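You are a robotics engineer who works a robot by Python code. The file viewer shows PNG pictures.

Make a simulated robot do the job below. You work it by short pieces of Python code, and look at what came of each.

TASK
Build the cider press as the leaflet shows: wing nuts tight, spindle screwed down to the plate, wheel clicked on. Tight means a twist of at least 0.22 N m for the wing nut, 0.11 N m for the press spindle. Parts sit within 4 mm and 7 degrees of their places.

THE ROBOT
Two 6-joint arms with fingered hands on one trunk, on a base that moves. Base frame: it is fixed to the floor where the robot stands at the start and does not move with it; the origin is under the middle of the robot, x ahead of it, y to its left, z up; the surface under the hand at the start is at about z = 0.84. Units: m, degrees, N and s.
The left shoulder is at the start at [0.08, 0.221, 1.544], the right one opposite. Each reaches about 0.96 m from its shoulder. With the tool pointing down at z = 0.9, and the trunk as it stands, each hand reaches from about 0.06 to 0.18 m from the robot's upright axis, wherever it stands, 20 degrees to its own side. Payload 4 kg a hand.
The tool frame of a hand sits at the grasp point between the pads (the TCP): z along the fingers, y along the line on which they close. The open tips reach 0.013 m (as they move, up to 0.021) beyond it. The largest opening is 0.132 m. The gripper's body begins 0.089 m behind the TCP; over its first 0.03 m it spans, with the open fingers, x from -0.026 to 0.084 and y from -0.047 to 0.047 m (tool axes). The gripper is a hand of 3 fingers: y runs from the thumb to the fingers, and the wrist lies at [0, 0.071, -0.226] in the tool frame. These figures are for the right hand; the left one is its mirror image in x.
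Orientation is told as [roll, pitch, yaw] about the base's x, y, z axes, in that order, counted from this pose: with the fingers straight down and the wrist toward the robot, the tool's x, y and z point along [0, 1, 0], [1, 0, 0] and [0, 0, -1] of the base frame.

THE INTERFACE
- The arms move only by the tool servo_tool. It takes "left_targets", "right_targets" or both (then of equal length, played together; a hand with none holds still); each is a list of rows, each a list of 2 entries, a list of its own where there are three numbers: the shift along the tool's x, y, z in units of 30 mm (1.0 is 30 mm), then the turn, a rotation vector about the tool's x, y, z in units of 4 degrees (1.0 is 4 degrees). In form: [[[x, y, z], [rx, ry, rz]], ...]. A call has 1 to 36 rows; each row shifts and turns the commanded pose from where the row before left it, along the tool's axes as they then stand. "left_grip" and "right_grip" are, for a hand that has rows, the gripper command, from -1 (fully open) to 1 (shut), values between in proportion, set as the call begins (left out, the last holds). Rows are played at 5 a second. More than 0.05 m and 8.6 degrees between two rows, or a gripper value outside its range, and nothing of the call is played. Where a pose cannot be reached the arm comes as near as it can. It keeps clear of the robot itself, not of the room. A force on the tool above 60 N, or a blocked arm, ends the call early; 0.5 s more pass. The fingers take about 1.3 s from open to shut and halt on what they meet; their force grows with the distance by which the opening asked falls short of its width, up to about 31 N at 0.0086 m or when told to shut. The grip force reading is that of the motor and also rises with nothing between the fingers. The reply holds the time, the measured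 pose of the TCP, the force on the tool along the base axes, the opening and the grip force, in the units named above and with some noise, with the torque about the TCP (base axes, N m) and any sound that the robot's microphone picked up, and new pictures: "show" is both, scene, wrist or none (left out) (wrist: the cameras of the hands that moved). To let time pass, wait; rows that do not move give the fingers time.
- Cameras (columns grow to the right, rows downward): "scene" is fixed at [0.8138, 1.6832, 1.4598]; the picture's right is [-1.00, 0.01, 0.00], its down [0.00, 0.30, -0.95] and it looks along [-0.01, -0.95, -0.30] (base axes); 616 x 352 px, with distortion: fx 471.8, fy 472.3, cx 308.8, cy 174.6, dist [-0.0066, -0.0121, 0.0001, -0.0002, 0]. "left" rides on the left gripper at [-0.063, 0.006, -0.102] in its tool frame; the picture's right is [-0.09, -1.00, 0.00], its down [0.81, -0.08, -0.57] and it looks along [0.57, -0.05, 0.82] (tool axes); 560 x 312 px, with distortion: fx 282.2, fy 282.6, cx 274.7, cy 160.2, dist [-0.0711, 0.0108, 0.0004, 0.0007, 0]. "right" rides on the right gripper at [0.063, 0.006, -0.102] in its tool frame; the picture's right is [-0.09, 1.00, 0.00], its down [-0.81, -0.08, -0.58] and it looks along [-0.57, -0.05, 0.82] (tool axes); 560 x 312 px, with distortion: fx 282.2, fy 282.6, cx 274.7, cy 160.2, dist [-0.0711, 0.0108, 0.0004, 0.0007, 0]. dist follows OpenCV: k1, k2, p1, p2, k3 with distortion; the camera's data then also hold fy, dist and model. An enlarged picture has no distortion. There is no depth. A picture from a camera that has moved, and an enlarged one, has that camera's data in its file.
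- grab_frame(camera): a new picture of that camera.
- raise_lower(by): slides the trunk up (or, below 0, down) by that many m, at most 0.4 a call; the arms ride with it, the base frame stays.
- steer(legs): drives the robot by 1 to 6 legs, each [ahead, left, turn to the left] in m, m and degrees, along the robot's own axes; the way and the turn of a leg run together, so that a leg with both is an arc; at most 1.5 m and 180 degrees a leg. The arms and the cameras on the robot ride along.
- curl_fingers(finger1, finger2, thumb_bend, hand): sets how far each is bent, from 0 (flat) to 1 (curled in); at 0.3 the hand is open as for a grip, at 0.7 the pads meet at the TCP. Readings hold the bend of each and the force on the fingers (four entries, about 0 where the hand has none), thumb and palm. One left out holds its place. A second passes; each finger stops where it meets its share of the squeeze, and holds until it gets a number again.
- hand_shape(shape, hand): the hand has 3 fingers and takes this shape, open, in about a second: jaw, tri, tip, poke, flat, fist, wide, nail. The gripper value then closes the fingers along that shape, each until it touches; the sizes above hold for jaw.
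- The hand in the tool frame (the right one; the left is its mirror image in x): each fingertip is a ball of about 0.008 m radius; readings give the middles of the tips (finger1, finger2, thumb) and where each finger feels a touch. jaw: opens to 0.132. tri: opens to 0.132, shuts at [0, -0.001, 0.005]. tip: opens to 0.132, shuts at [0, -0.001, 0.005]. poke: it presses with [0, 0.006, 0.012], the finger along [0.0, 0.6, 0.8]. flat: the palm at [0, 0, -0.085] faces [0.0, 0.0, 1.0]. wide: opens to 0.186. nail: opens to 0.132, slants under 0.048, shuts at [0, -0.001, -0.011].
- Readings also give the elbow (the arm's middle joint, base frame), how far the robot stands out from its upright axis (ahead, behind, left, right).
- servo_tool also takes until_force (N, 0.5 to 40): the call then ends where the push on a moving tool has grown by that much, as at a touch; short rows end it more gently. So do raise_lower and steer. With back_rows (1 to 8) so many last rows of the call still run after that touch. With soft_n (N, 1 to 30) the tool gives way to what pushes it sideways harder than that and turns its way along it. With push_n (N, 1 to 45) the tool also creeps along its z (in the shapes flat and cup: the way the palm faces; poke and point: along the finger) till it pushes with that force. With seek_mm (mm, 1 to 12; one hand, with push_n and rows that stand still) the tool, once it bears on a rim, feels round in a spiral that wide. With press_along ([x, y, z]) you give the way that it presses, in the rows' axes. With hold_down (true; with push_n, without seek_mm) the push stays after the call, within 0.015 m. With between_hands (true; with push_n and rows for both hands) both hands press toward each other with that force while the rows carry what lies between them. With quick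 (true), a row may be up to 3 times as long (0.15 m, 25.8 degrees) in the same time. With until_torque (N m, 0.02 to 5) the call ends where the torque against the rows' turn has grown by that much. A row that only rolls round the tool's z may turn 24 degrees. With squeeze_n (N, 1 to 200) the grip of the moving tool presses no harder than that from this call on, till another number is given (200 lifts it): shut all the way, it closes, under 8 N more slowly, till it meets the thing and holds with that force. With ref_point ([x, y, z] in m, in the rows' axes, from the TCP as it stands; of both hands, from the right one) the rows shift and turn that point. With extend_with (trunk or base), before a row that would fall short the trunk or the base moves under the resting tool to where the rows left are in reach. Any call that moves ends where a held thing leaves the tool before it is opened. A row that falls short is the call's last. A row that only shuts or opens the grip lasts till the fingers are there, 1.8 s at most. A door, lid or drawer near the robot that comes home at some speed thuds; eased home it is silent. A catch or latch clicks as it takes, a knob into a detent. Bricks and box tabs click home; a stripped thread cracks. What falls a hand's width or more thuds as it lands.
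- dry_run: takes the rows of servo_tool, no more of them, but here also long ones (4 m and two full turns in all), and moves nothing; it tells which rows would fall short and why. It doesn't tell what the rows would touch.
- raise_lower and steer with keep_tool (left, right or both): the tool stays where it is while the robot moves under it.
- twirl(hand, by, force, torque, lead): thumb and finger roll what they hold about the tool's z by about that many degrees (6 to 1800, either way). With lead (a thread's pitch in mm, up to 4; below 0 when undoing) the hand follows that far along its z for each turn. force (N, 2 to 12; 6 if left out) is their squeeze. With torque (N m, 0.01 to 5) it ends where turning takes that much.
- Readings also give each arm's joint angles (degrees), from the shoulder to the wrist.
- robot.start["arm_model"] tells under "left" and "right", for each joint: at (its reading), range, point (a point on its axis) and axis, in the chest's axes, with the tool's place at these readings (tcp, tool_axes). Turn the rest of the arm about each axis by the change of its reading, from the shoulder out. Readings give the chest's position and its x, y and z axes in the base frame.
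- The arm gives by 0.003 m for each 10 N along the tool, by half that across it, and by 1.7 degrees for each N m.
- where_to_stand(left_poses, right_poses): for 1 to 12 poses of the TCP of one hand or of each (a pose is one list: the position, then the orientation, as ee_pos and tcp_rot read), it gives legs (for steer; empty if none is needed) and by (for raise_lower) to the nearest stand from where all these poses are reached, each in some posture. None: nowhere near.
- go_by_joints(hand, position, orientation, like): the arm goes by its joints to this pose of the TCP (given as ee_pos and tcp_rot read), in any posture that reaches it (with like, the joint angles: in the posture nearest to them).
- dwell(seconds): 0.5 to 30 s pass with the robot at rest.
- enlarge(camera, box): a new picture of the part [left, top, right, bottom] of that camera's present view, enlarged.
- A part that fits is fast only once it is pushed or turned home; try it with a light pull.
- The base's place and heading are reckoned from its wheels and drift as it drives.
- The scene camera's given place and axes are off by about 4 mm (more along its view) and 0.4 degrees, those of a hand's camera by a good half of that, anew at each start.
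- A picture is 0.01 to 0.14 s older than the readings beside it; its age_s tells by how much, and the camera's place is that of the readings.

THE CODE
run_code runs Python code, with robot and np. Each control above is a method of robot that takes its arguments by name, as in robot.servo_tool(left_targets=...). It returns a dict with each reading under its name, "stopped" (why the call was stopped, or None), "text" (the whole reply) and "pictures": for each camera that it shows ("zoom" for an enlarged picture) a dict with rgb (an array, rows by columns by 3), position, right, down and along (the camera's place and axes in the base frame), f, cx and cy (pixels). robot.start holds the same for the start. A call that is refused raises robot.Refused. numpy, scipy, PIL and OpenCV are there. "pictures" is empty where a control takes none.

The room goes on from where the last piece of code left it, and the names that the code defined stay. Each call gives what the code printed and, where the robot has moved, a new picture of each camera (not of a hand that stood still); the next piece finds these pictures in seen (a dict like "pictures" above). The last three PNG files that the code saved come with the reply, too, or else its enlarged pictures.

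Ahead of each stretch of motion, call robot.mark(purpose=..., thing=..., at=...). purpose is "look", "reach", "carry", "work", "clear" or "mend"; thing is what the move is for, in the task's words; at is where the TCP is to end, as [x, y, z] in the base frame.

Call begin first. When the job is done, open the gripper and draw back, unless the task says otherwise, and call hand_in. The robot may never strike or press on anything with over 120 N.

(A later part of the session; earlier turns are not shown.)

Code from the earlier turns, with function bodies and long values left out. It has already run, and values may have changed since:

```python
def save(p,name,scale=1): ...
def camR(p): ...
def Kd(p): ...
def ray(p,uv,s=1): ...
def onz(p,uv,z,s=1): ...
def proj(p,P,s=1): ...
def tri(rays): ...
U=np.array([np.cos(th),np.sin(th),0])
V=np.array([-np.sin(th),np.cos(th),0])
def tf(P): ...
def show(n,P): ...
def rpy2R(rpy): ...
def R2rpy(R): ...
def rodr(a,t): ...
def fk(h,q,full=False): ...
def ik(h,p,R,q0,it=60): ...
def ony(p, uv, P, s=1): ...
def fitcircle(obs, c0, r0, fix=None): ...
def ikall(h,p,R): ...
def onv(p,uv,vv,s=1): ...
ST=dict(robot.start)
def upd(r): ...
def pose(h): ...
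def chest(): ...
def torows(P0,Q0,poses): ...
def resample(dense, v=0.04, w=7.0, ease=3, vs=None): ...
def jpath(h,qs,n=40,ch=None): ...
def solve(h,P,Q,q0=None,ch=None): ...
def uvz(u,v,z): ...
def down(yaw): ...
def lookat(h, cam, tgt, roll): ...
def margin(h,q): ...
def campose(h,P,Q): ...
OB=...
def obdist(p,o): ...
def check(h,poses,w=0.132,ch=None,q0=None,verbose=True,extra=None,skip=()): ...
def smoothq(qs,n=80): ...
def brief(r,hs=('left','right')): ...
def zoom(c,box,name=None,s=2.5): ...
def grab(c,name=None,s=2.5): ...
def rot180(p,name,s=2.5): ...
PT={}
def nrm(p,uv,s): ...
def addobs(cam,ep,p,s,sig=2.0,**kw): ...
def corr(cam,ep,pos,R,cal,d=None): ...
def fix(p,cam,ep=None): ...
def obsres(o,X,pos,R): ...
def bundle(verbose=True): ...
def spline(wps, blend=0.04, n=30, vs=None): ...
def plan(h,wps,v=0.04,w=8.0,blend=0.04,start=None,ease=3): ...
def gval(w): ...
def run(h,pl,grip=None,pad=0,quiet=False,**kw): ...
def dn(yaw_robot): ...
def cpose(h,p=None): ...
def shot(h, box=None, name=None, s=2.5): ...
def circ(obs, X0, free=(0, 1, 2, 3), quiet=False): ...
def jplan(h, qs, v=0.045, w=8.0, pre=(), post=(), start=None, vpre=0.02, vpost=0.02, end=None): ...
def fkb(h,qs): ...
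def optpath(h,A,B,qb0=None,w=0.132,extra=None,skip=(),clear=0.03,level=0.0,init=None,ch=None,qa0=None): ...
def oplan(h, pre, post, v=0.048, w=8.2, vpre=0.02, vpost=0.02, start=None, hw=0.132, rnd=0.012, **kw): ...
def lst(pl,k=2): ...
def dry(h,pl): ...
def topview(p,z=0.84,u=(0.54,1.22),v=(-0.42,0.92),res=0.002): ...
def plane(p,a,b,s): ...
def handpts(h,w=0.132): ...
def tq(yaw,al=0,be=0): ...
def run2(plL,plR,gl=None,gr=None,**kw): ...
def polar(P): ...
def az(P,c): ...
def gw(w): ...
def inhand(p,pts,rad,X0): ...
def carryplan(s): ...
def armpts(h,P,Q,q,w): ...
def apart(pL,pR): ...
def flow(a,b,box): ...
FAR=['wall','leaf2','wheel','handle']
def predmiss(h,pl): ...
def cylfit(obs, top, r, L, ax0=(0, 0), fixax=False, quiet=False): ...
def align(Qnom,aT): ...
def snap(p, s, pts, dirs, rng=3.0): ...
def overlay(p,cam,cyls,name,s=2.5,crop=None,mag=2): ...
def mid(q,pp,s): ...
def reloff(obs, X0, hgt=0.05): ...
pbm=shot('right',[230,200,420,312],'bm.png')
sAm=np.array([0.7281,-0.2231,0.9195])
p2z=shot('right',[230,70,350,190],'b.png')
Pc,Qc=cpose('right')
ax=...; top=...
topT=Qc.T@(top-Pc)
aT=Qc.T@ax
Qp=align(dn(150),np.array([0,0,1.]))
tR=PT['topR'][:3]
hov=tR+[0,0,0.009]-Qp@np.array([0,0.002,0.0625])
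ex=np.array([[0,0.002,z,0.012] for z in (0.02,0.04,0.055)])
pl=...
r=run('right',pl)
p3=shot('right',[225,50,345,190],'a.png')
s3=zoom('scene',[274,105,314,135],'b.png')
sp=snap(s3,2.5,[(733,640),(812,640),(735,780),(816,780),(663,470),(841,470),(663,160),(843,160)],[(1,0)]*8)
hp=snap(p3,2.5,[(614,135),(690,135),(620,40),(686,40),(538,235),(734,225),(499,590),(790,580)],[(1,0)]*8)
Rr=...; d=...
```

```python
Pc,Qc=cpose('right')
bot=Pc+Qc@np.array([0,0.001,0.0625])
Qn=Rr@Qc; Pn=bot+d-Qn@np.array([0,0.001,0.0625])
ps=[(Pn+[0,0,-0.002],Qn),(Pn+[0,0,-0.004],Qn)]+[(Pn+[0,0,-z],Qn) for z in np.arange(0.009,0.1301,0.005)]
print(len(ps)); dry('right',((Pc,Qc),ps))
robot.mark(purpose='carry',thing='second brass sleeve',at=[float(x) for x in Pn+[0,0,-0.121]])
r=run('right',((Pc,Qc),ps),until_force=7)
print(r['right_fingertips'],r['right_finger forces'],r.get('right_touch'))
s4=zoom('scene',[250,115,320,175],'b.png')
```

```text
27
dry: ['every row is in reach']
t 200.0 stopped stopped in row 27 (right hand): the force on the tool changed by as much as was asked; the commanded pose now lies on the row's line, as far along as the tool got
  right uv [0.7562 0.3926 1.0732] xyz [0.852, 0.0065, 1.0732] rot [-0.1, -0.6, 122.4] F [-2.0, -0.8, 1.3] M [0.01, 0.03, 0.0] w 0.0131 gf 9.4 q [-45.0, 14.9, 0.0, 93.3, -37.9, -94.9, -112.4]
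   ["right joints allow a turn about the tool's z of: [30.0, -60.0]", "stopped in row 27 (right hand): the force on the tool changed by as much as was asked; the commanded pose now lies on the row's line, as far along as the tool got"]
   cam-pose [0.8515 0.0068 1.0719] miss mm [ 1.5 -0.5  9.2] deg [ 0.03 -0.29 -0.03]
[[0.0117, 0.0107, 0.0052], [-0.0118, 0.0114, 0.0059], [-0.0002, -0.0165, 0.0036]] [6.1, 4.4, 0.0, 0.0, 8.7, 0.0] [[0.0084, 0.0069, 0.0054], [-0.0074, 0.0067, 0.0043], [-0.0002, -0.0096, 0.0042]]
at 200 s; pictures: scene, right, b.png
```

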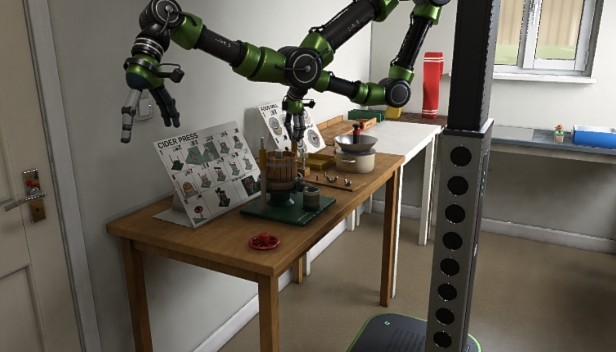

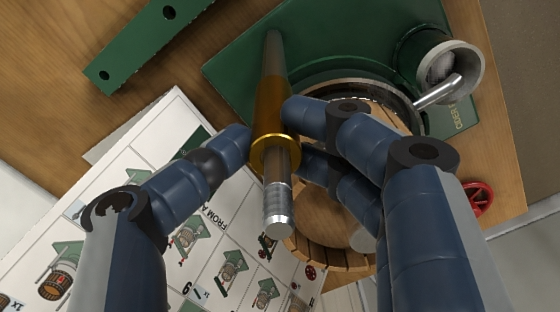

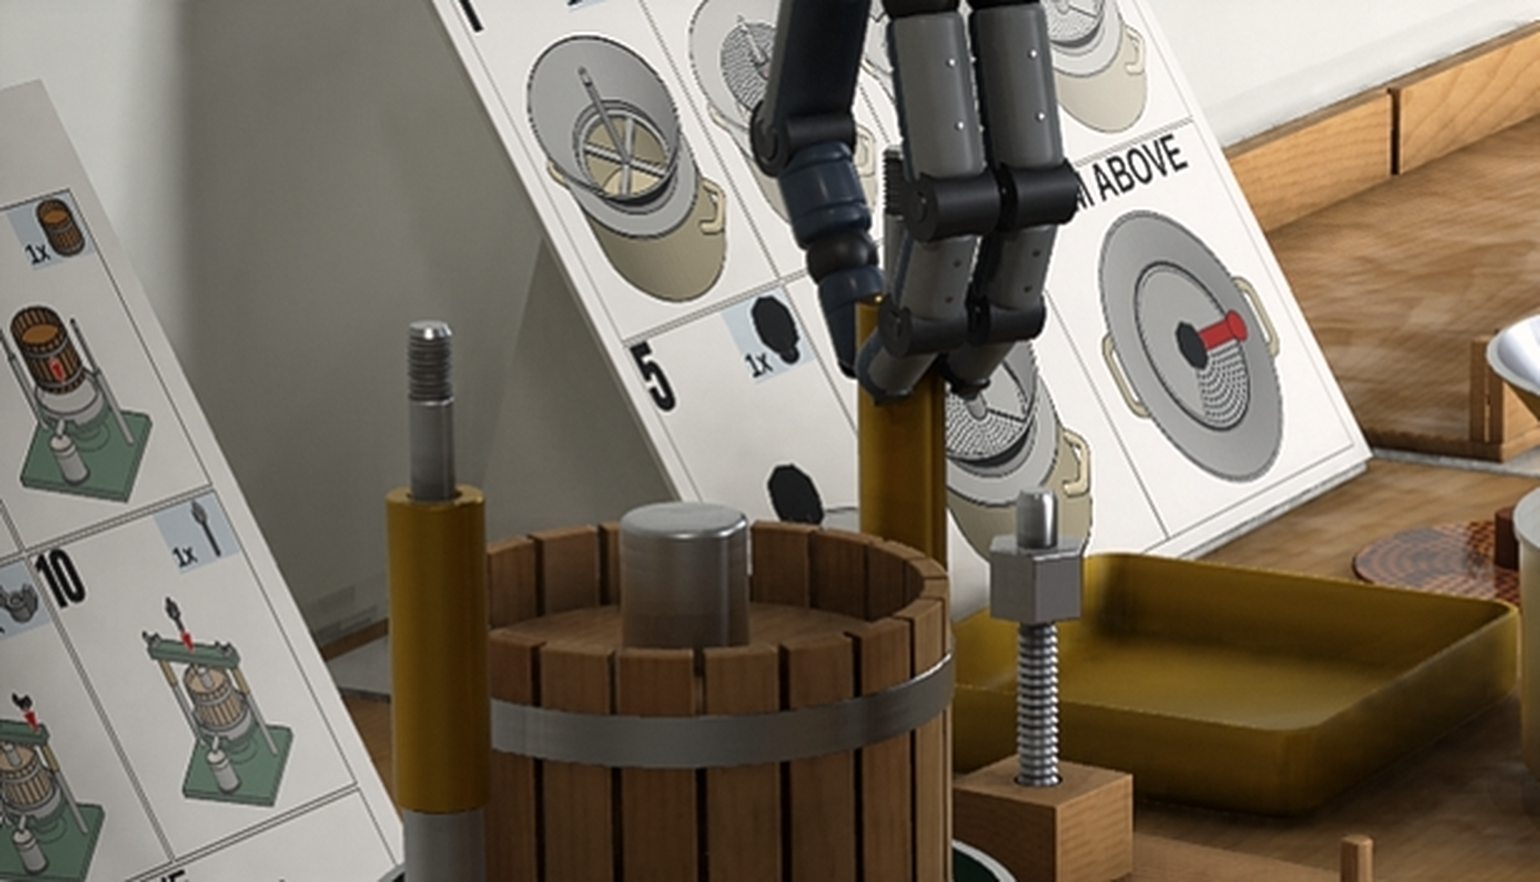

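```python
pb2=shot('right',[70,0,240,100],'a.png')
OB.pop('slA',None)
OB['slvL']=('cyl',0.7547,0.6087,0.0115,1.081); OB['slvR']=('cyl',0.7533,0.3946,0.0115,1.081)
bc=uvz(0.823,0.310,0.857); pcz=uvz(0.754,0.502,1.144)
def clr(h,P,Q,q,w,skip=(),ch=None):
    c,C=ch or chest(); hp=handpts(h,w); _,_,jp,_=fk(h,q,True); jp=jp@C.T+c
    arm=[np.r_[jp[2]*(1-t)+jp[4]*t,0.05] for t in np.linspace(0,1,12)]
    pts=np.vstack([np.c_[hp[:,:3]@Q.T+P,hp[:,3]],arm]); p=np.c_[pts[:,:3]@U,pts[:,:3]@V,pts[:,2]]
    return sorted([(round(float((obdist(p,o)-pts[:,3]).min()),3),n) for n,o in OB.items() if n not in skip])[:2]
for al in(-30,-15,0,15,30):
  for be in(-15,0,15):
    Q1=tq(90,al,be); Q2=tq(180,al,be)
    q1,e1=solve('right',bc,Q1); q2,e2=solve('right',pcz,Q2); q3,e3=solve('right',pcz+[0,0,-0.047],Q2)
    print(al,be,'pick e%.3f m%.0f'%(e1,margin('right',q1)),q1.round(0),clr('right',bc,Q1,q1,0.06,('beam','table')),'| place e%.3f m%.0f'%(e2,margin('right',q2)),q2.round(0),'e%.3f m%.0f'%(e3,margin('right',q3)))
```

```text
-30 -15 pick e0.092 m0 [-21.  49.   0.   2. -12. -86. -70.] [(0.006, 'leaf1'), (0.014, 'base')] | place e0.000 m16 [ -54.   49.    0.   44.  -38.  -99. -137.] e0.000 m23
-30 0 pick e0.112 m0 [-27.  50.   0.   2. -21. -93. -66.] [(-0.003, 'leaf1'), (0.004, 'base')] | place e0.000 m19 [ -58.   40.    0.   60.  -49.  -96. -140.] e0.000 m25
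-30 15 pick e0.139 m0 [ -31.   49.    0.    2.  -29. -101.  -63.] [(-0.003, 'leaf1'), (-0.0, 'base')] | place e0.000 m26 [ -62.   32.    0.   69.  -59.  -89. -140.] e0.000 m30
-15 -15 pick e0.041 m1 [-23.  47.   0.   3. -17. -75. -62.] [(0.016, 'base'), (0.02, 'board')] | place e0.000 m16 [ -51.   40.    0.   66.  -29.  -99. -139.] e0.000 m23
-15 0 pick e0.064 m0 [-29.  49.   0.   2. -26. -83. -55.] [(0.006, 'base'), (0.025, 'postR')] | place e0.000 m22 [ -55.   32.    0.   77.  -40.  -93. -138.] e0.000 m28
-15 15 pick e0.097 m0 [-34.  48.   0.   2. -33. -94. -51.] [(-0.013, 'postR'), (-0.0, 'base')] | place e0.000 m30 [ -60.   26.    0.   83.  -52.  -85. -135.] e0.000 m34
0 -15 pick e0.000 m29 [-26.  32.   0.  31. -23. -76. -56.] [(0.016, 'base'), (0.02, 'board')] | place e0.000 m20 [ -47.   32.    0.   81.  -18.  -95. -138.] e0.000 m27
0 0 pick e0.028 m8 [-32.  43.   0.  10. -33. -78. -44.] [(-0.008, 'postR'), (-0.0, 'slvR')] | place e0.000 m27 [ -52.   26.    0.   89.  -30.  -88. -135.] e0.000 m33
0 15 pick e0.065 m5 [-37.  44.   0.   7. -39. -90. -39.] [(-0.043, 'postR'), (-0.022, 'basket')] | place e0.000 m35 [ -57.   19.    0.   94.  -44.  -80. -129.] e0.000 m41
15 -15 pick e0.000 m42 [-29.  18.   0.  52. -30. -73. -47.] [(0.004, 'slvR'), (0.006, 'postR')] | place e0.000 m28 [ -42.   25.    0.   90.   -6.  -87. -136.] e0.000 m35
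15 0 pick e0.000 m30 [-35.  29.   0.  32. -40. -80. -35.] [(-0.054, 'slvR'), (-0.051, 'postR')] | place e0.000 m35 [ -47.   19.    0.   99.  -20.  -80. -130.] e0.000 m42
15 15 pick e0.037 m22 [-40.  33.   0.  25. -45. -93. -30.] [(-0.044, 'basket'), (-0.038, 'slvR')] | place e0.000 m43 [ -53.   13.    0.  102.  -36.  -72. -122.] e0.000 m49
30 -15 pick e0.000 m50 [-33.  11.   0.  58. -41. -65. -33.] [(0.014, 'base'), (0.017, 'slvR')] | place e0.000 m37 [ -37.   19.    0.   96.    6.  -77. -135.] e0.000 m36
30 0 pick e0.000 m37 [-39.  21.   0.  42. -49. -78. -22.] [(-0.026, 'slvR'), (-0.024, 'postR')] | place e0.000 m43 [ -42.   12.    0.  104.   -9.  -68. -127.] e0.000 m46
30 15 pick e0.032 m8 [-43.  37.   0.  10. -52. -85.  -8.] [(-0.052, 'basket'), (-0.035, 'slvR')] | place e0.000 m40 [ -49.    7.    0.  107.  -29.  -61. -113.] e0.000 m46
at 200 s; pictures: a.png
```

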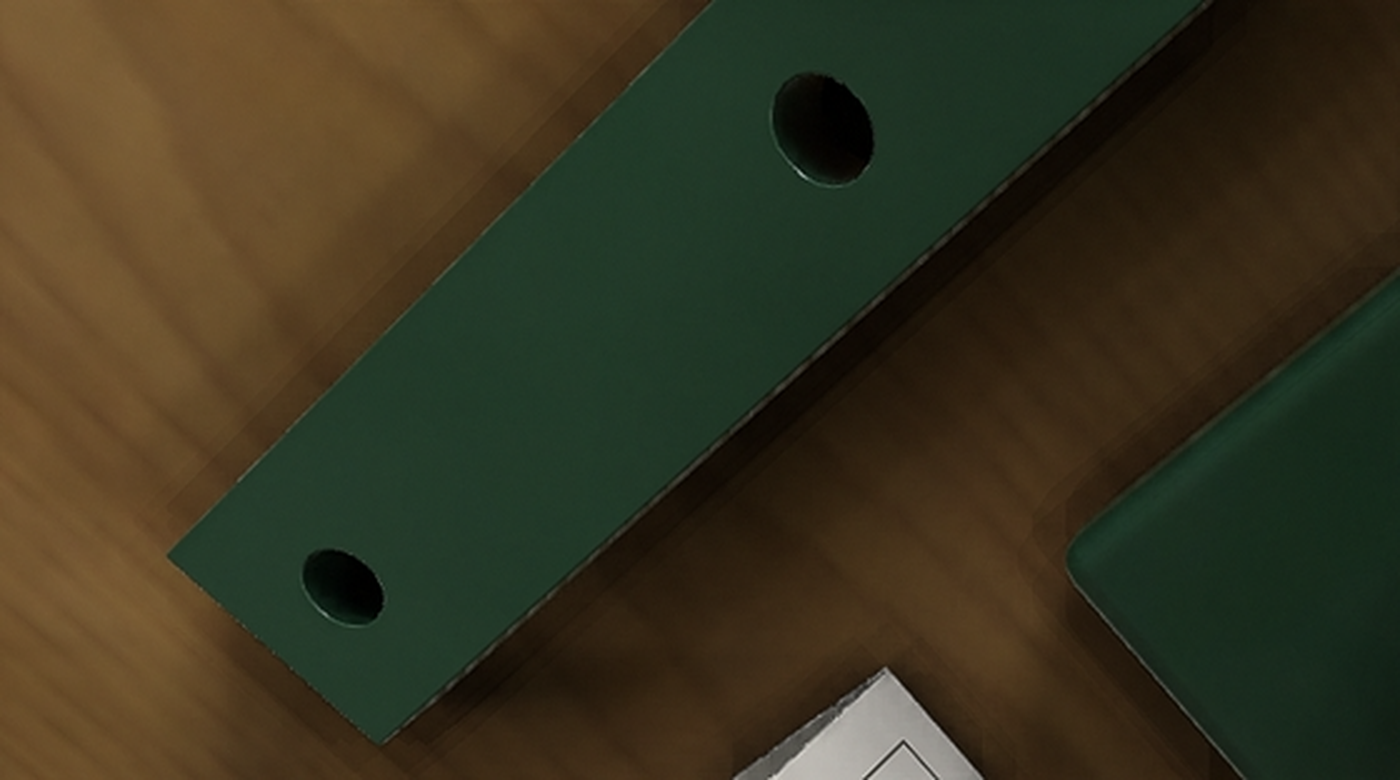

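```python
c0,C0=chest(); print(c0, ST['trunk travel left (down, up)'])
for dz in(0,-0.05,-0.1,-0.15):
 for al in(-10,0,10):
  for be in(-10,-7,-4):
    ch=(c0+[0,0,dz],C0)
    Q1=tq(90,al,be)
    q1,e1=solve('right',bc,Q1,None,ch)
    out=[]
    for z in(0,0.1,0.2,0.29):
        q,e=solve('right',bc+[0,0,z],Q1,q1,ch); out.append('e%.3f m%.0f %s'%(e,margin('right',q),clr('right',bc+[0,0,z],Q1,q,0.055,('beam','table','base','board'),ch)[0]))
    print(dz,al,be,q1.round(0),out[:3])
```

```text
[0.3964 0.1518 1.5811] [-0.833, 0.007]
0 -10 -10 [-26.  46.   0.   5. -22. -75. -56.] ["e0.033 m3 (0.039, 'leaf1')", "e1.092 m0 (0.053, 'slvR')", "e0.645 m0 (0.053, 'slvR')"]
0 -10 -7 [-27.  46.   0.   5. -24. -77. -55.] ["e0.038 m3 (0.034, 'postR')", "e1.093 m0 (0.052, 'slvR')", "e0.647 m0 (0.052, 'slvR')"]
0 -10 -4 [-28.  47.   0.   5. -26. -79. -53.] ["e0.043 m3 (0.025, 'postR')", "e1.084 m0 (0.05, 'slvR')", "e0.631 m0 (0.051, 'slvR')"]
0 0 -10 [-28.  37.   0.  20. -27. -75. -51.] ["e0.000 m18 (0.017, 'slvR')", "e0.000 m15 (0.045, 'slvR')", "e0.000 m0 (0.047, 'postR')"]
0 0 -7 [-29.  39.   0.  16. -29. -75. -48.] ["e0.004 m14 (0.01, 'slvR')", "e0.000 m14 (0.041, 'postR')", "e0.004 m0 (0.046, 'postR')"]
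0 0 -4 [-30.  37.   0.  21. -30. -80. -48.] ["e0.013 m19 (0.003, 'postR')", "e0.000 m13 (0.035, 'postR')", "e0.009 m0 (0.044, 'postR')"]
0 10 -10 [-30.  25.   0.  42. -31. -77. -47.] ["e0.000 m38 (-0.01, 'slvR')", "e0.000 m19 (0.026, 'postR')", "e0.000 m5 (0.039, 'postR')"]
0 10 -7 [-32.  27.   0.  38. -33. -78. -45.] ["e0.000 m36 (-0.02, 'slvR')", "e0.000 m18 (0.019, 'postR')", "e0.000 m4 (0.038, 'postR')"]
0 10 -4 [-33.  29.   0.  33. -35. -79. -42.] ["e0.000 m31 (-0.029, 'slvR')", "e0.000 m17 (0.012, 'postR')", "e0.000 m3 (0.036, 'postR')"]
-0.05 -10 -10 [-26.  40.   0.  25. -22. -87. -61.] ["e0.000 m23 (0.039, 'leaf1')", "e0.000 m4 (0.053, 'slvR')", "e0.071 m0 (0.053, 'slvR')"]
-0.05 -10 -7 [-27.  46.   0.  12. -25. -83. -57.] ["e0.001 m10 (0.032, 'postR')", "e1.030 m0 (0.052, 'slvR')", "e0.628 m0 (0.052, 'slvR')"]
-0.05 -10 -4 [-28.  44.   0.  17. -26. -88. -57.] ["e0.008 m15 (0.023, 'postR')", "e0.000 m3 (0.05, 'slvR')", "e0.075 m0 (0.051, 'slvR')"]
-0.05 0 -10 [-28.  27.   0.  48. -26. -90. -59.] ["e0.000 m25 (0.017, 'slvR')", "e0.000 m7 (0.045, 'slvR')", "e0.043 m0 (0.047, 'postR')"]
-0.05 0 -7 [-29.  29.   0.  45. -28. -91. -57.] ["e0.000 m24 (0.01, 'slvR')", "e0.000 m6 (0.041, 'postR')", "e0.048 m0 (0.046, 'postR')"]
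-0.05 0 -4 [-30.  31.   0.  41. -30. -92. -55.] ["e0.000 m23 (0.003, 'postR')", "e0.000 m6 (0.035, 'postR')", "e0.051 m0 (0.044, 'postR')"]
-0.05 10 -10 [-30.  20.   0.  59. -30. -87. -53.] ["e0.000 m28 (-0.01, 'slvR')", "e0.000 m12 (0.026, 'postR')", "e0.008 m0 (0.039, 'postR')"]
-0.05 10 -7 [-32.  21.   0.  57. -33. -89. -52.] ["e0.000 m26 (-0.02, 'slvR')", "e0.000 m11 (0.019, 'postR')", "e0.014 m0 (0.038, 'postR')"]
-0.05 10 -4 [-33.  23.   0.  54. -35. -90. -50.] ["e0.000 m25 (-0.029, 'slvR')", "e0.000 m9 (0.012, 'postR')", "e0.021 m0 (0.036, 'postR')"]
-0.1 -10 -10 [ -26.   32.    0.   48.  -23. -102.  -67.] ["e0.000 m13 (0.039, 'leaf1')", "e0.023 m0 (0.053, 'slvR')", "e0.116 m0 (0.053, 'slvR')"]
-0.1 -10 -7 [ -27.   34.    0.   45.  -25. -102.  -66.] ["e0.000 m13 (0.029, 'postR')", "e0.026 m0 (0.052, 'postR')", "e0.117 m0 (0.052, 'slvR')"]
-0.1 -10 -4 [ -28.   35.    0.   41.  -27. -102.  -65.] ["e0.000 m13 (0.019, 'postR')", "e0.029 m0 (0.044, 'postR')", "e0.117 m0 (0.051, 'slvR')"]
-0.1 0 -10 [ -28.   24.    0.   62.  -26. -100.  -63.] ["e0.000 m15 (0.017, 'slvR')", "e0.000 m0 (0.045, 'slvR')", "e0.087 m0 (0.047, 'postR')"]
-0.1 0 -7 [ -29.   25.    0.   59.  -29. -101.  -62.] ["e0.000 m14 (0.01, 'slvR')", "e0.004 m0 (0.041, 'postR')", "e0.089 m0 (0.046, 'postR')"]
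-0.1 0 -4 [ -30.   27.    0.   57.  -31. -102.  -61.] ["e0.000 m13 (0.003, 'slvR')", "e0.009 m0 (0.032, 'postR')", "e0.092 m0 (0.044, 'postR')"]
-0.1 10 -10 [-30.  18.   0.  71. -30. -96. -58.] ["e0.000 m19 (-0.01, 'slvR')", "e0.000 m5 (0.026, 'postR')", "e0.049 m0 (0.039, 'postR')"]
-0.1 10 -7 [-32.  19.   0.  69. -33. -97. -57.] ["e0.000 m18 (-0.02, 'slvR')", "e0.000 m4 (0.019, 'postR')", "e0.054 m0 (0.038, 'postR')"]
-0.1 10 -4 [-33.  20.   0.  66. -35. -98. -56.] ["e0.000 m17 (-0.029, 'slvR')", "e0.000 m3 (0.012, 'postR')", "e0.059 m0 (0.036, 'postR')"]
-0.15 -10 -10 [ -26.   30.    0.   60.  -24. -111.  -71.] ["e0.000 m4 (0.038, 'slvR')", "e0.071 m0 (0.053, 'slvR')", "e0.159 m0 (0.053, 'slvR')"]
-0.15 -10 -7 [ -27.   31.    0.   58.  -26. -111.  -71.] ["e0.000 m4 (0.029, 'slvR')", "e0.073 m0 (0.045, 'postR')", "e0.158 m0 (0.052, 'slvR')"]
-0.15 -10 -4 [ -28.   32.    0.   55.  -29. -112.  -70.] ["e0.000 m3 (0.019, 'slvR')", "e0.075 m0 (0.036, 'postR')", "e0.156 m0 (0.051, 'slvR')"]
-0.15 0 -10 [ -28.   23.    0.   71.  -27. -108.  -67.] ["e0.000 m7 (0.017, 'slvR')", "e0.043 m0 (0.044, 'postR')", "e0.129 m0 (0.047, 'postR')"]
-0.15 0 -7 [ -29.   24.    0.   70.  -30. -109.  -67.] ["e0.000 m6 (0.01, 'slvR')", "e0.048 m0 (0.035, 'postR')", "e0.129 m0 (0.046, 'postR')"]
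-0.15 0 -4 [ -30.   25.    0.   67.  -32. -109.  -66.] ["e0.000 m6 (0.002, 'slvR')", "e0.051 m0 (0.026, 'postR')", "e0.129 m0 (0.044, 'postR')"]
-0.15 10 -10 [ -30.   17.    0.   80.  -31. -103.  -63.] ["e0.000 m12 (-0.01, 'slvR')", "e0.008 m0 (0.026, 'postR')", "e0.090 m0 (0.039, 'postR')"]
-0.15 10 -7 [ -32.   18.    0.   78.  -34. -104.  -62.] ["e0.000 m11 (-0.02, 'slvR')", "e0.014 m0 (0.019, 'postR')", "e0.092 m0 (0.038, 'postR')"]
-0.15 10 -4 [ -33.   19.    0.   76.  -36. -106.  -61.] ["e0.000 m9 (-0.029, 'slvR')", "e0.021 m0 (0.012, 'postR')", "e0.094 m0 (0.036, 'postR')"]
at 200 s; pictures: none, as the robot has not moved
```

```python
h2=circ([('right',pb2,2.5,[(770,118),(812,71),(875,140),(835,188),(785,82),(860,175),(855,88),(788,165)]),('right',pbm,2.5,[(840,400),(890,366),(934,392),(882,426),(855,375),(920,415)])],np.r_[PT['bh2'],0.006])
h3=circ([('right',pb2,2.5,[(301,578),(335,548),(385,597),(352,628),(312,554),(376,620),(368,560),(318,613)]),('right',pbm,2.5,[(352,680),(388,659),(420,676),(383,698)])],np.r_[PT['bh3'],0.006])
q=fix(pb2,'right')
for uv in [(167,554),(382,744),(712,0),(1203,0)]: print(tf(onz(q,uv,0.8627,2.5)))
for dz in(0,-0.02,-0.04):
 for al in(-5,0,5):
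  for be,oy in((-7.5,0.0145),(-4.6,0.008)):
    ch=(c0+[0,0,dz],C0)
    Q1=tq(90,al,be); P1=uvz(0.823,0.310,0.853)-Q1@np.array([0,oy,0.0095])
    q1,e1=solve('right',P1,Q1,None,ch)
    print(dz,al,be,q1.round(0),'e%.3f m%.0f'%(e1,margin('right',q1)),clr('right',P1,Q1,q1,0.055,('beam','table','base','board'),ch))
```

```text
fit [ 0.8749 -0.0972  0.8627  0.0071] uv [0.8237 0.3106] rms px 1.4
fit [ 0.9707 -0.1466  0.8631  0.0062] uv [0.9315 0.31  ] rms px 1.6
[0.9488 0.2911 0.8627]
[0.9489 0.3289 0.8627]
[0.8239 0.2917 0.8627]
[0.7713 0.3297 0.8627]
0 -5 -7.5 [-27.  36.   0.  25. -27. -81. -56.] e0.009 m23 [(0.037, 'postR'), (0.038, 'slvR')]
0 -5 -4.6 [-28.  45.   0.   7. -29. -76. -50.] e0.024 m5 [(0.024, 'postR'), (0.028, 'slvR')]
0 0 -7.5 [-28.  35.   0.  26. -29. -78. -52.] e0.000 m24 [(0.021, 'slvR'), (0.023, 'postR')]
0 0 -4.6 [-29.  42.   0.  12. -31. -75. -47.] e0.002 m10 [(0.01, 'slvR'), (0.012, 'postR')]
0 5 -7.5 [-29.  28.   0.  38. -31. -80. -51.] e0.000 m35 [(0.006, 'slvR'), (0.008, 'postR')]
0 5 -4.6 [-31.  31.   0.  32. -33. -81. -47.] e0.000 m30 [(-0.007, 'slvR'), (-0.005, 'postR')]
-0.02 -5 -7.5 [-27.  38.   0.  24. -27. -82. -56.] e0.000 m22 [(0.035, 'postR'), (0.038, 'slvR')]
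-0.02 -5 -4.6 [-28.  42.   0.  15. -29. -81. -53.] e0.003 m13 [(0.022, 'postR'), (0.028, 'slvR')]
-0.02 0 -7.5 [-28.  30.   0.  38. -28. -85. -56.] e0.000 m30 [(0.021, 'slvR'), (0.023, 'postR')]
-0.02 0 -4.6 [-29.  33.   0.  32. -30. -85. -53.] e0.000 m30 [(0.01, 'slvR'), (0.012, 'postR')]
-0.02 5 -7.5 [-29.  25.   0.  46. -30. -85. -53.] e0.000 m30 [(0.006, 'slvR'), (0.008, 'postR')]
-0.02 5 -4.6 [-31.  28.   0.  42. -32. -86. -51.] e0.000 m29 [(-0.007, 'slvR'), (-0.005, 'postR')]
-0.04 -5 -7.5 [-27.  33.   0.  37. -26. -90. -60.] e0.000 m25 [(0.035, 'postR'), (0.038, 'slvR')]
-0.04 -5 -4.6 [-28.  36.   0.  31. -28. -89. -57.] e0.000 m26 [(0.02, 'postR'), (0.028, 'slvR')]
-0.04 0 -7.5 [-28.  27.   0.  46. -28. -90. -58.] e0.000 m25 [(0.021, 'slvR'), (0.023, 'postR')]
-0.04 0 -4.6 [-29.  30.   0.  42. -30. -91. -56.] e0.000 m24 [(0.01, 'slvR'), (0.012, 'postR')]
-0.04 5 -7.5 [-29.  23.   0.  53. -30. -89. -56.] e0.000 m26 [(0.006, 'slvR'), (0.008, 'postR')]
-0.04 5 -4.6 [-31.  25.   0.  49. -32. -90. -54.] e0.000 m25 [(-0.007, 'slvR'), (-0.005, 'postR')]
at 200 s; pictures: none, as the robot has not moved
```

```python
Pc,Qc=cpose('right')
robot.mark(purpose='clear',thing='second brass sleeve on the right post',at=[float(x) for x in Pc+[0,0,0.07]])
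r=upd(robot.curl_fingers(hand='right',finger1=0.43,finger2=0.43,thumb_bend=0.615)); brief(r,('right',))
print(r['right_fingertips'],r['right_bend'],r['right_finger forces'])
```

```text
t 201.4 stopped None
  right uv [0.7557 0.3927 1.0733] xyz [0.8516, 0.0068, 1.0733] rot [-0.2, -0.5, 122.4] F [0.5, 0.5, -0.2] M [0.0, -0.02, 0.03] w 0.0418 gf 0.1 q [-45.1, 14.9, 0.0, 93.4, -38.0, -94.9, -112.3]
[[0.0118, 0.032, 0.0077], [-0.0125, 0.0337, 0.0081], [0.0001, -0.0243, 0.0045]] [0.55, 0.53, 0.6] [0.0, 0.0, 0.0, 0.1, 0.0, 0.1]
at 201 s; pictures: scene, right
```

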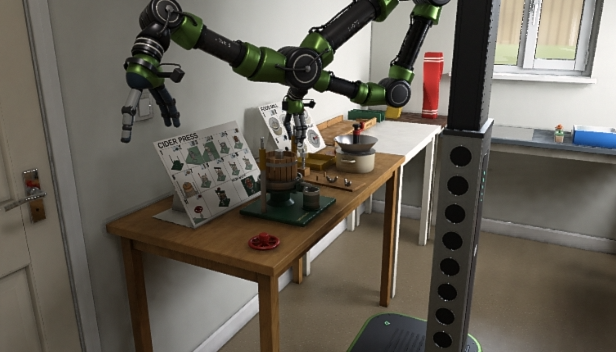

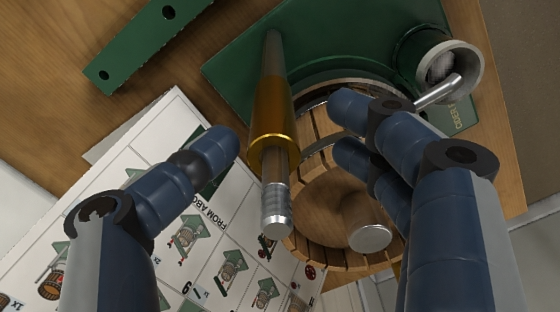

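```python
Pc,Qc=cpose('right')
QB=tq(89.7,0,-8)
BC=uvz(0.8237,0.3106,0.8535)
gB=BC-QB@np.array([0,0.012,0.006])
print('grip TCP',tf(gB))
for y,z in((0.053,0.008),(0.039,0.0085),(-0.023,0.0045),(-0.015,0.0036)): print(tf(gB+QB@np.array([0,y,z])))
hovB=gB+[0,0,0.03]
pl=oplan('right',[(Pc+[0,0,0.066],Qc)],[(gB+[0,0,0.07],QB),(hovB,QB)],hw=0.09,skip=FAR,vpre=0.025,vpost=0.018,start=(Pc,Qc),clear=0.035,init=uvz(0,-0.05,0.02))
check('right',pl[1][4:],w=0.09,skip=['beam']); lst(pl,1); dry('right',(pl[0],pl[1]+[(gB,QB)]))
```

```text
grip TCP [0.8236 0.2979 0.8578]
[0.8239 0.3515 0.8572]
[0.8238 0.3377 0.8548]
[0.8235 0.2757 0.8501]
[0.8236 0.2835 0.8521]
right 12 rows; ik err 0.0000 margin 11 jump 11 q [-28.  29.   0.  41. -28. -87. -56.] [('board', (0.021, 11)), ('postR', (0.022, 11)), ('base', (0.024, 11)), ('table', (0.026, 11)), ('slvR', (0.029, 11))]
    [0.755 0.393 1.08 ] [ -0.  -1. 149.]
    [0.755 0.393 1.095] [ -0.  -1. 149.]
    [0.755 0.393 1.119] [ -0.  -1. 149.]
    [0.753 0.39  1.136] [ -0.  -1. 149.]
    [0.738 0.369 1.116] [ -1.  -2. 144.]
    [0.731 0.335 1.088] [ -2.  -4. 137.]
    [0.737 0.307 1.06 ] [ -2.  -6. 130.]
    [0.75  0.288 1.034] [ -2.  -7. 122.]
    [0.767 0.281 1.009] [ -2.  -8. 114.]
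    [0.786 0.283 0.984] [ -1.  -8. 107.]
    [0.804 0.289 0.96 ] [-0. -9. 99.]
    [0.818 0.295 0.938] [ 0. -8. 92.]
    [0.824 0.298 0.921] [ 0. -8. 90.]
    [0.824 0.298 0.905] [ 0. -8. 90.]
    [0.824 0.298 0.893] [ 0. -8. 90.]
    [0.824 0.298 0.888] [ 0. -8. 90.]
    [0.824 0.298 0.888] [ 0. -8. 90.]
dry: ['every row is in reach']
at 201 s; pictures: scene
```

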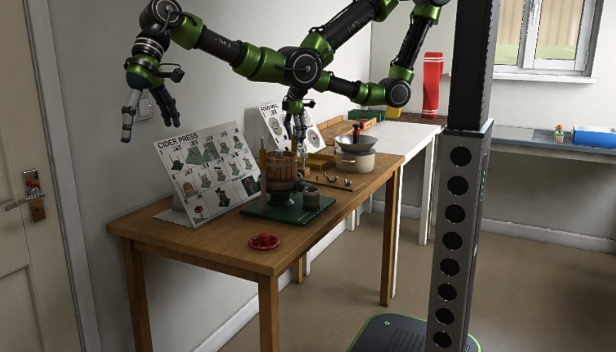

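```python
xT=Qc[:,0]; yT=Qc[:,1]
pre=[(Pc+[0,0,0.016]+xT*0.006-yT*0.002,Qc),(Pc+[0,0,0.018]+xT*0.05-yT*0.004,Qc)]
pl=oplan('right',pre,[(gB+[0,0,0.07]-V*0.006,QB),(hovB,QB)],hw=0.09,skip=FAR,vpre=0.018,vpost=0.018,start=(Pc,Qc),clear=0.035,init=uvz(0,-0.04,0.0))
check('right',pl[1][4:],w=0.09,skip=['beam']); check('right',pl[1][:5],w=0.033); lst(pl,1); dry('right',(pl[0],pl[1]+[(gB,QB)]))
```

```text
right 12 rows; ik err 0.0000 margin 18 jump 10 q [-28.  29.   0.  41. -28. -87. -56.] [('board', (0.021, 11)), ('postR', (0.022, 11)), ('base', (0.024, 11)), ('table', (0.026, 11)), ('slvR', (0.029, 11))]
right 5 rows; ik err 0.0002 margin 18 jump 3 q [ -41.    9.    0.  103.  -37.  -97. -115.] [('slvR', (-0.0, 1)), ('postR', (0.002, 1)), ('basket', (0.037, 0)), ('pegS', (0.069, 0)), ('plat', (0.106, 0))]
    [0.755 0.391 1.077] [ -0.  -1. 149.]
    [0.752 0.384 1.086] [ -0.  -1. 149.]
    [0.745 0.369 1.089] [ -0.  -1. 149.]
    [0.737 0.354 1.089] [ -0.  -1. 149.]
    [0.735 0.34  1.082] [ -1.  -1. 147.]
    [0.741 0.319 1.062] [ -2.  -2. 140.]
    [0.749 0.298 1.04 ] [ -2.  -4. 133.]
    [0.761 0.285 1.019] [ -3.  -5. 125.]
    [0.774 0.281 0.998] [ -2.  -6. 117.]
    [0.789 0.283 0.978] [ -2.  -7. 109.]
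    [0.803 0.287 0.958] [ -1.  -7. 101.]
    [0.817 0.29  0.938] [-0. -8. 94.]
    [0.824 0.293 0.922] [ 0. -8. 90.]
    [0.824 0.295 0.905] [ 0. -8. 90.]
    [0.824 0.297 0.893] [ 0. -8. 90.]
    [0.824 0.298 0.888] [ 0. -8. 90.]
    [0.824 0.298 0.888] [ 0. -8. 90.]
dry: ['every row is in reach']
at 201 s; pictures: scene
```

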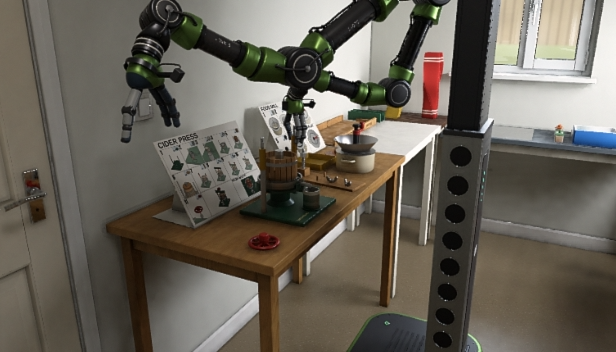

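```python
robot.mark(purpose='reach',thing='cross beam',at=[float(x) for x in gB])
r=run('right',pl)
print(r['right_fingertips'],r['right_bend'],r['chest position'])
p5=shot('right',None,'a.png')
s5=zoom('scene',[245,110,335,190],'b.png')
```

```text
t 205.0 stopped None
  right uv [0.8228 0.2986 0.885 ] xyz [0.8687, -0.1075, 0.885] rot [0.0, -8.1, 63.1] F [-0.3, -0.2, -0.7] M [0.01, 0.01, -0.01] w 0.0626 gf 0.1 q [-27.9, 27.4, 0.0, 44.2, -27.8, -87.9, -57.2]
   ["right joints allow a turn about the tool's z of: [30.0, -100.0]"]
   cam-pose [ 0.8685 -0.1078  0.8856] miss mm [-0.6  0.7 -2.2] deg [ 0.1  -0.02  0.43]
[[0.0125, 0.053, 0.0052], [-0.0124, 0.052, 0.0054], [0.0001, -0.0243, 0.0045]] [0.43, 0.43, 0.6] [0.3981, 0.1511, 1.5796]
at 205 s; pictures: scene, right, a.png, b.png
```

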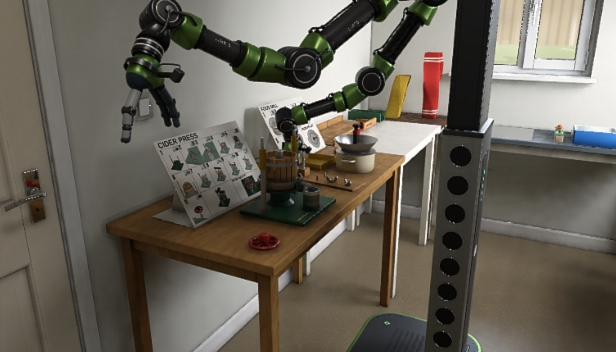

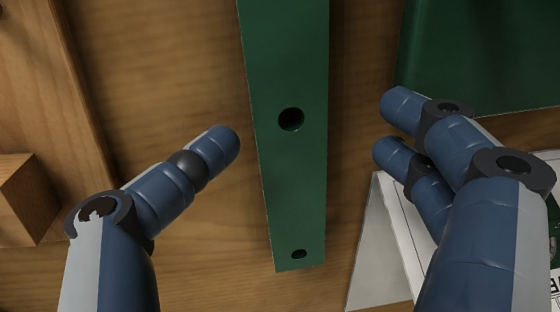

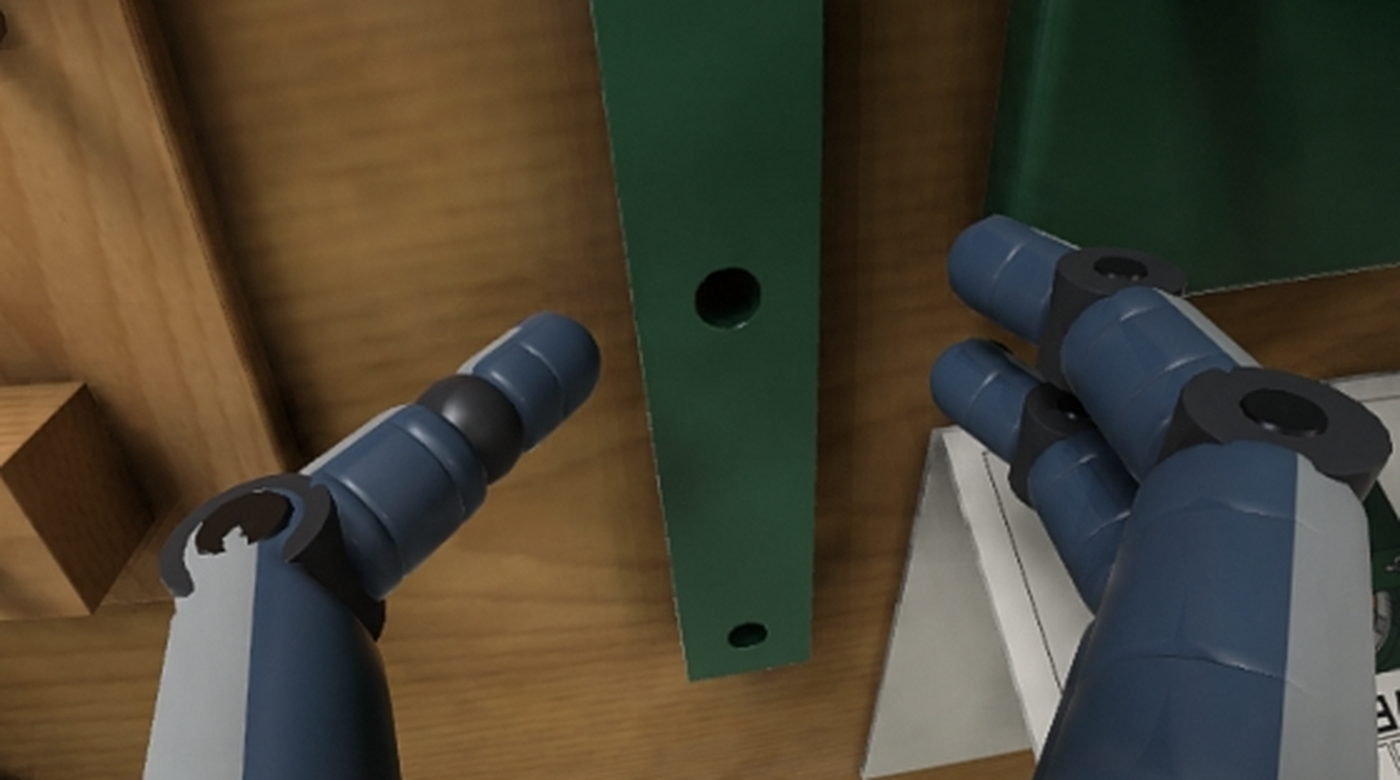

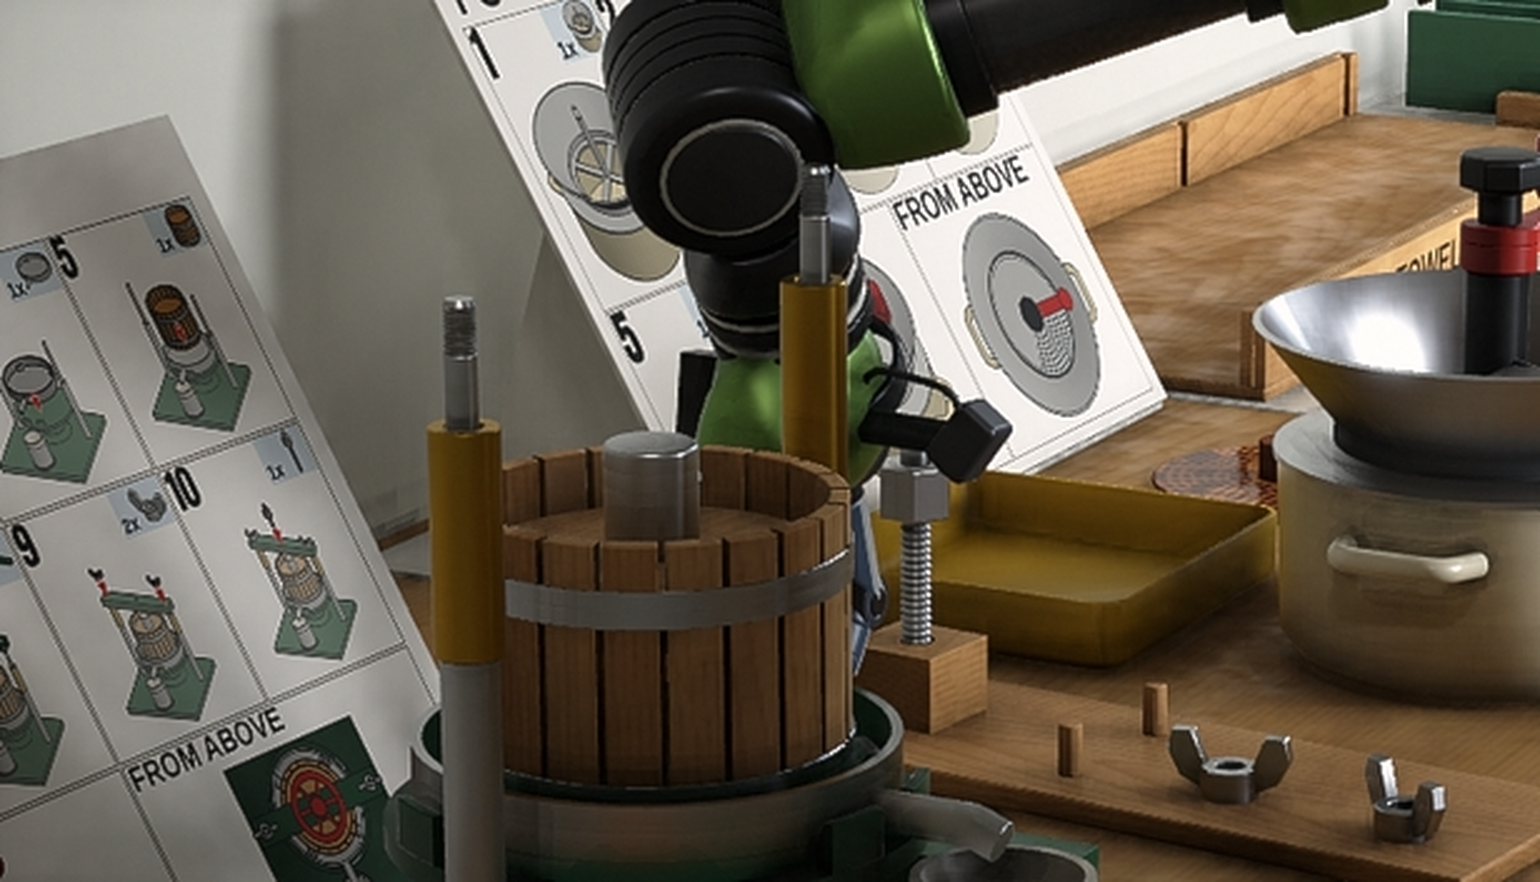

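```python
e=snap(p5,2.5,[(695,298),(761,296),(728,267),(728,329)],[(1,0),(1,0),(0,1),(0,1)])
m2=circ([('right',p5,2.5,e)],np.r_[h2[:2],0.8627,0.007],free=(0,1,3))
e=snap(p5,2.5,[(728,636),(767,633),(748,622),(747,647)],[(1,0),(1,0),(0,1),(0,1)],rng=2)
m3=circ([('right',p5,2.5,e)],np.r_[h3[:2],0.8627,0.006],free=(0,1,3))
q=fix(p5,'right')
for uv in snap(p5,2.5,[(594,20),(640,340),(686,660),(823,20),(818,340),(811,640)],[(1,0)]*6): print(tf(onz(q,uv,0.8627,2.5)))
Pc,Qc=cpose('right')
QB=tq(89.7,0,-6.5)
gB=np.r_[m2[:2],0]-QB@np.array([0,0.012,0.006]); gB[2]=0.8585
print(tf(gB)); plB=plan('right',[(gB,QB)],v=0.009,start=(Pc,Qc)); check('right',plB[1],w=0.05,skip=['beam']); dry('right',plB)
```

```text
fit [ 0.8741 -0.0971  0.8627  0.0065] uv [0.8229 0.3103] rms px 0.1
fit [ 0.9691 -0.146   0.8627  0.0056] uv [0.9298 0.3098] rms px 0.1
[0.771  0.2917 0.8627]
[0.8293 0.2914 0.8627]
[0.9365 0.2914 0.8627]
[0.7749 0.329  0.8627]
[0.8357 0.3291 0.8627]
[0.9378 0.3289 0.8627]
[0.8229 0.2977 0.8585]
right 6 rows; ik err 0.0001 margin 20 jump 5 q [-28.  36.   0.  22. -30. -78. -50.] [('table', (0.001, 5)), ('slvR', (0.016, 5)), ('postR', (0.018, 4)), ('board', (0.021, 5)), ('base', (0.027, 5))]
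dry: ['every row is in reach']
at 205 s; pictures: scene
```

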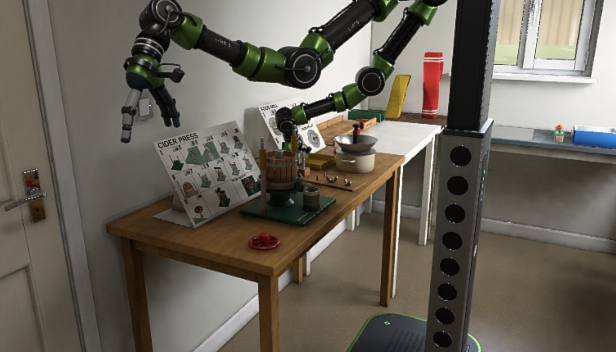

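```python
r=run('right',plB,until_force=5,squeeze_n=20)
if not r['stopped']:
    r=upd(robot.curl_fingers(hand='right',finger1=0.62,finger2=0.62,thumb_bend=0.76)); brief(r,('right',))
    print(r['right_fingertips'],r['right_bend'],r['right_finger forces'],r.get('right_touch'))
p6=shot('right',None,'a.png')
```

```text
t 206.8 stopped None
  right uv [0.8248 0.2967 0.8585] xyz [0.8696, -0.1101, 0.8585] rot [0.2, -6.4, 62.7] F [-0.5, -0.2, -1.0] M [-0.04, 0.01, -0.02] w 0.0626 gf 0.1 q [-28.4, 34.5, 0.0, 26.2, -29.4, -79.8, -51.1]
   ["right joints allow a turn about the tool's z of: [0.0, -100.0]"]
   cam-pose [ 0.8687 -0.1092  0.8587] miss mm [ 0.4 -0.8  0.2] deg [0.04 0.25 0.07]
t 207.6 stopped None
  right uv [0.8247 0.296  0.8589] xyz [0.8692, -0.1107, 0.8589] rot [0.1, -6.5, 62.6] F [-0.8, -1.8, 4.4] M [0.02, -0.02, 0.04] w 0.0366 gf 11.7 q [-28.4, 34.7, 0.0, 25.8, -29.4, -79.6, -51.0]
[[0.0119, 0.0374, 0.006], [-0.012, 0.0385, 0.0051], [0.0002, -0.0121, 0.0036]] [0.51, 0.51, 0.68] [5.5, 5.4, 0.0, 0.1, 13.4, 0.0] [[0.0123, 0.0329, 0.0064], [-0.0123, 0.0336, 0.0053], [0.0006, -0.006, 0.005]]
at 208 s; pictures: scene, right, a.png
```

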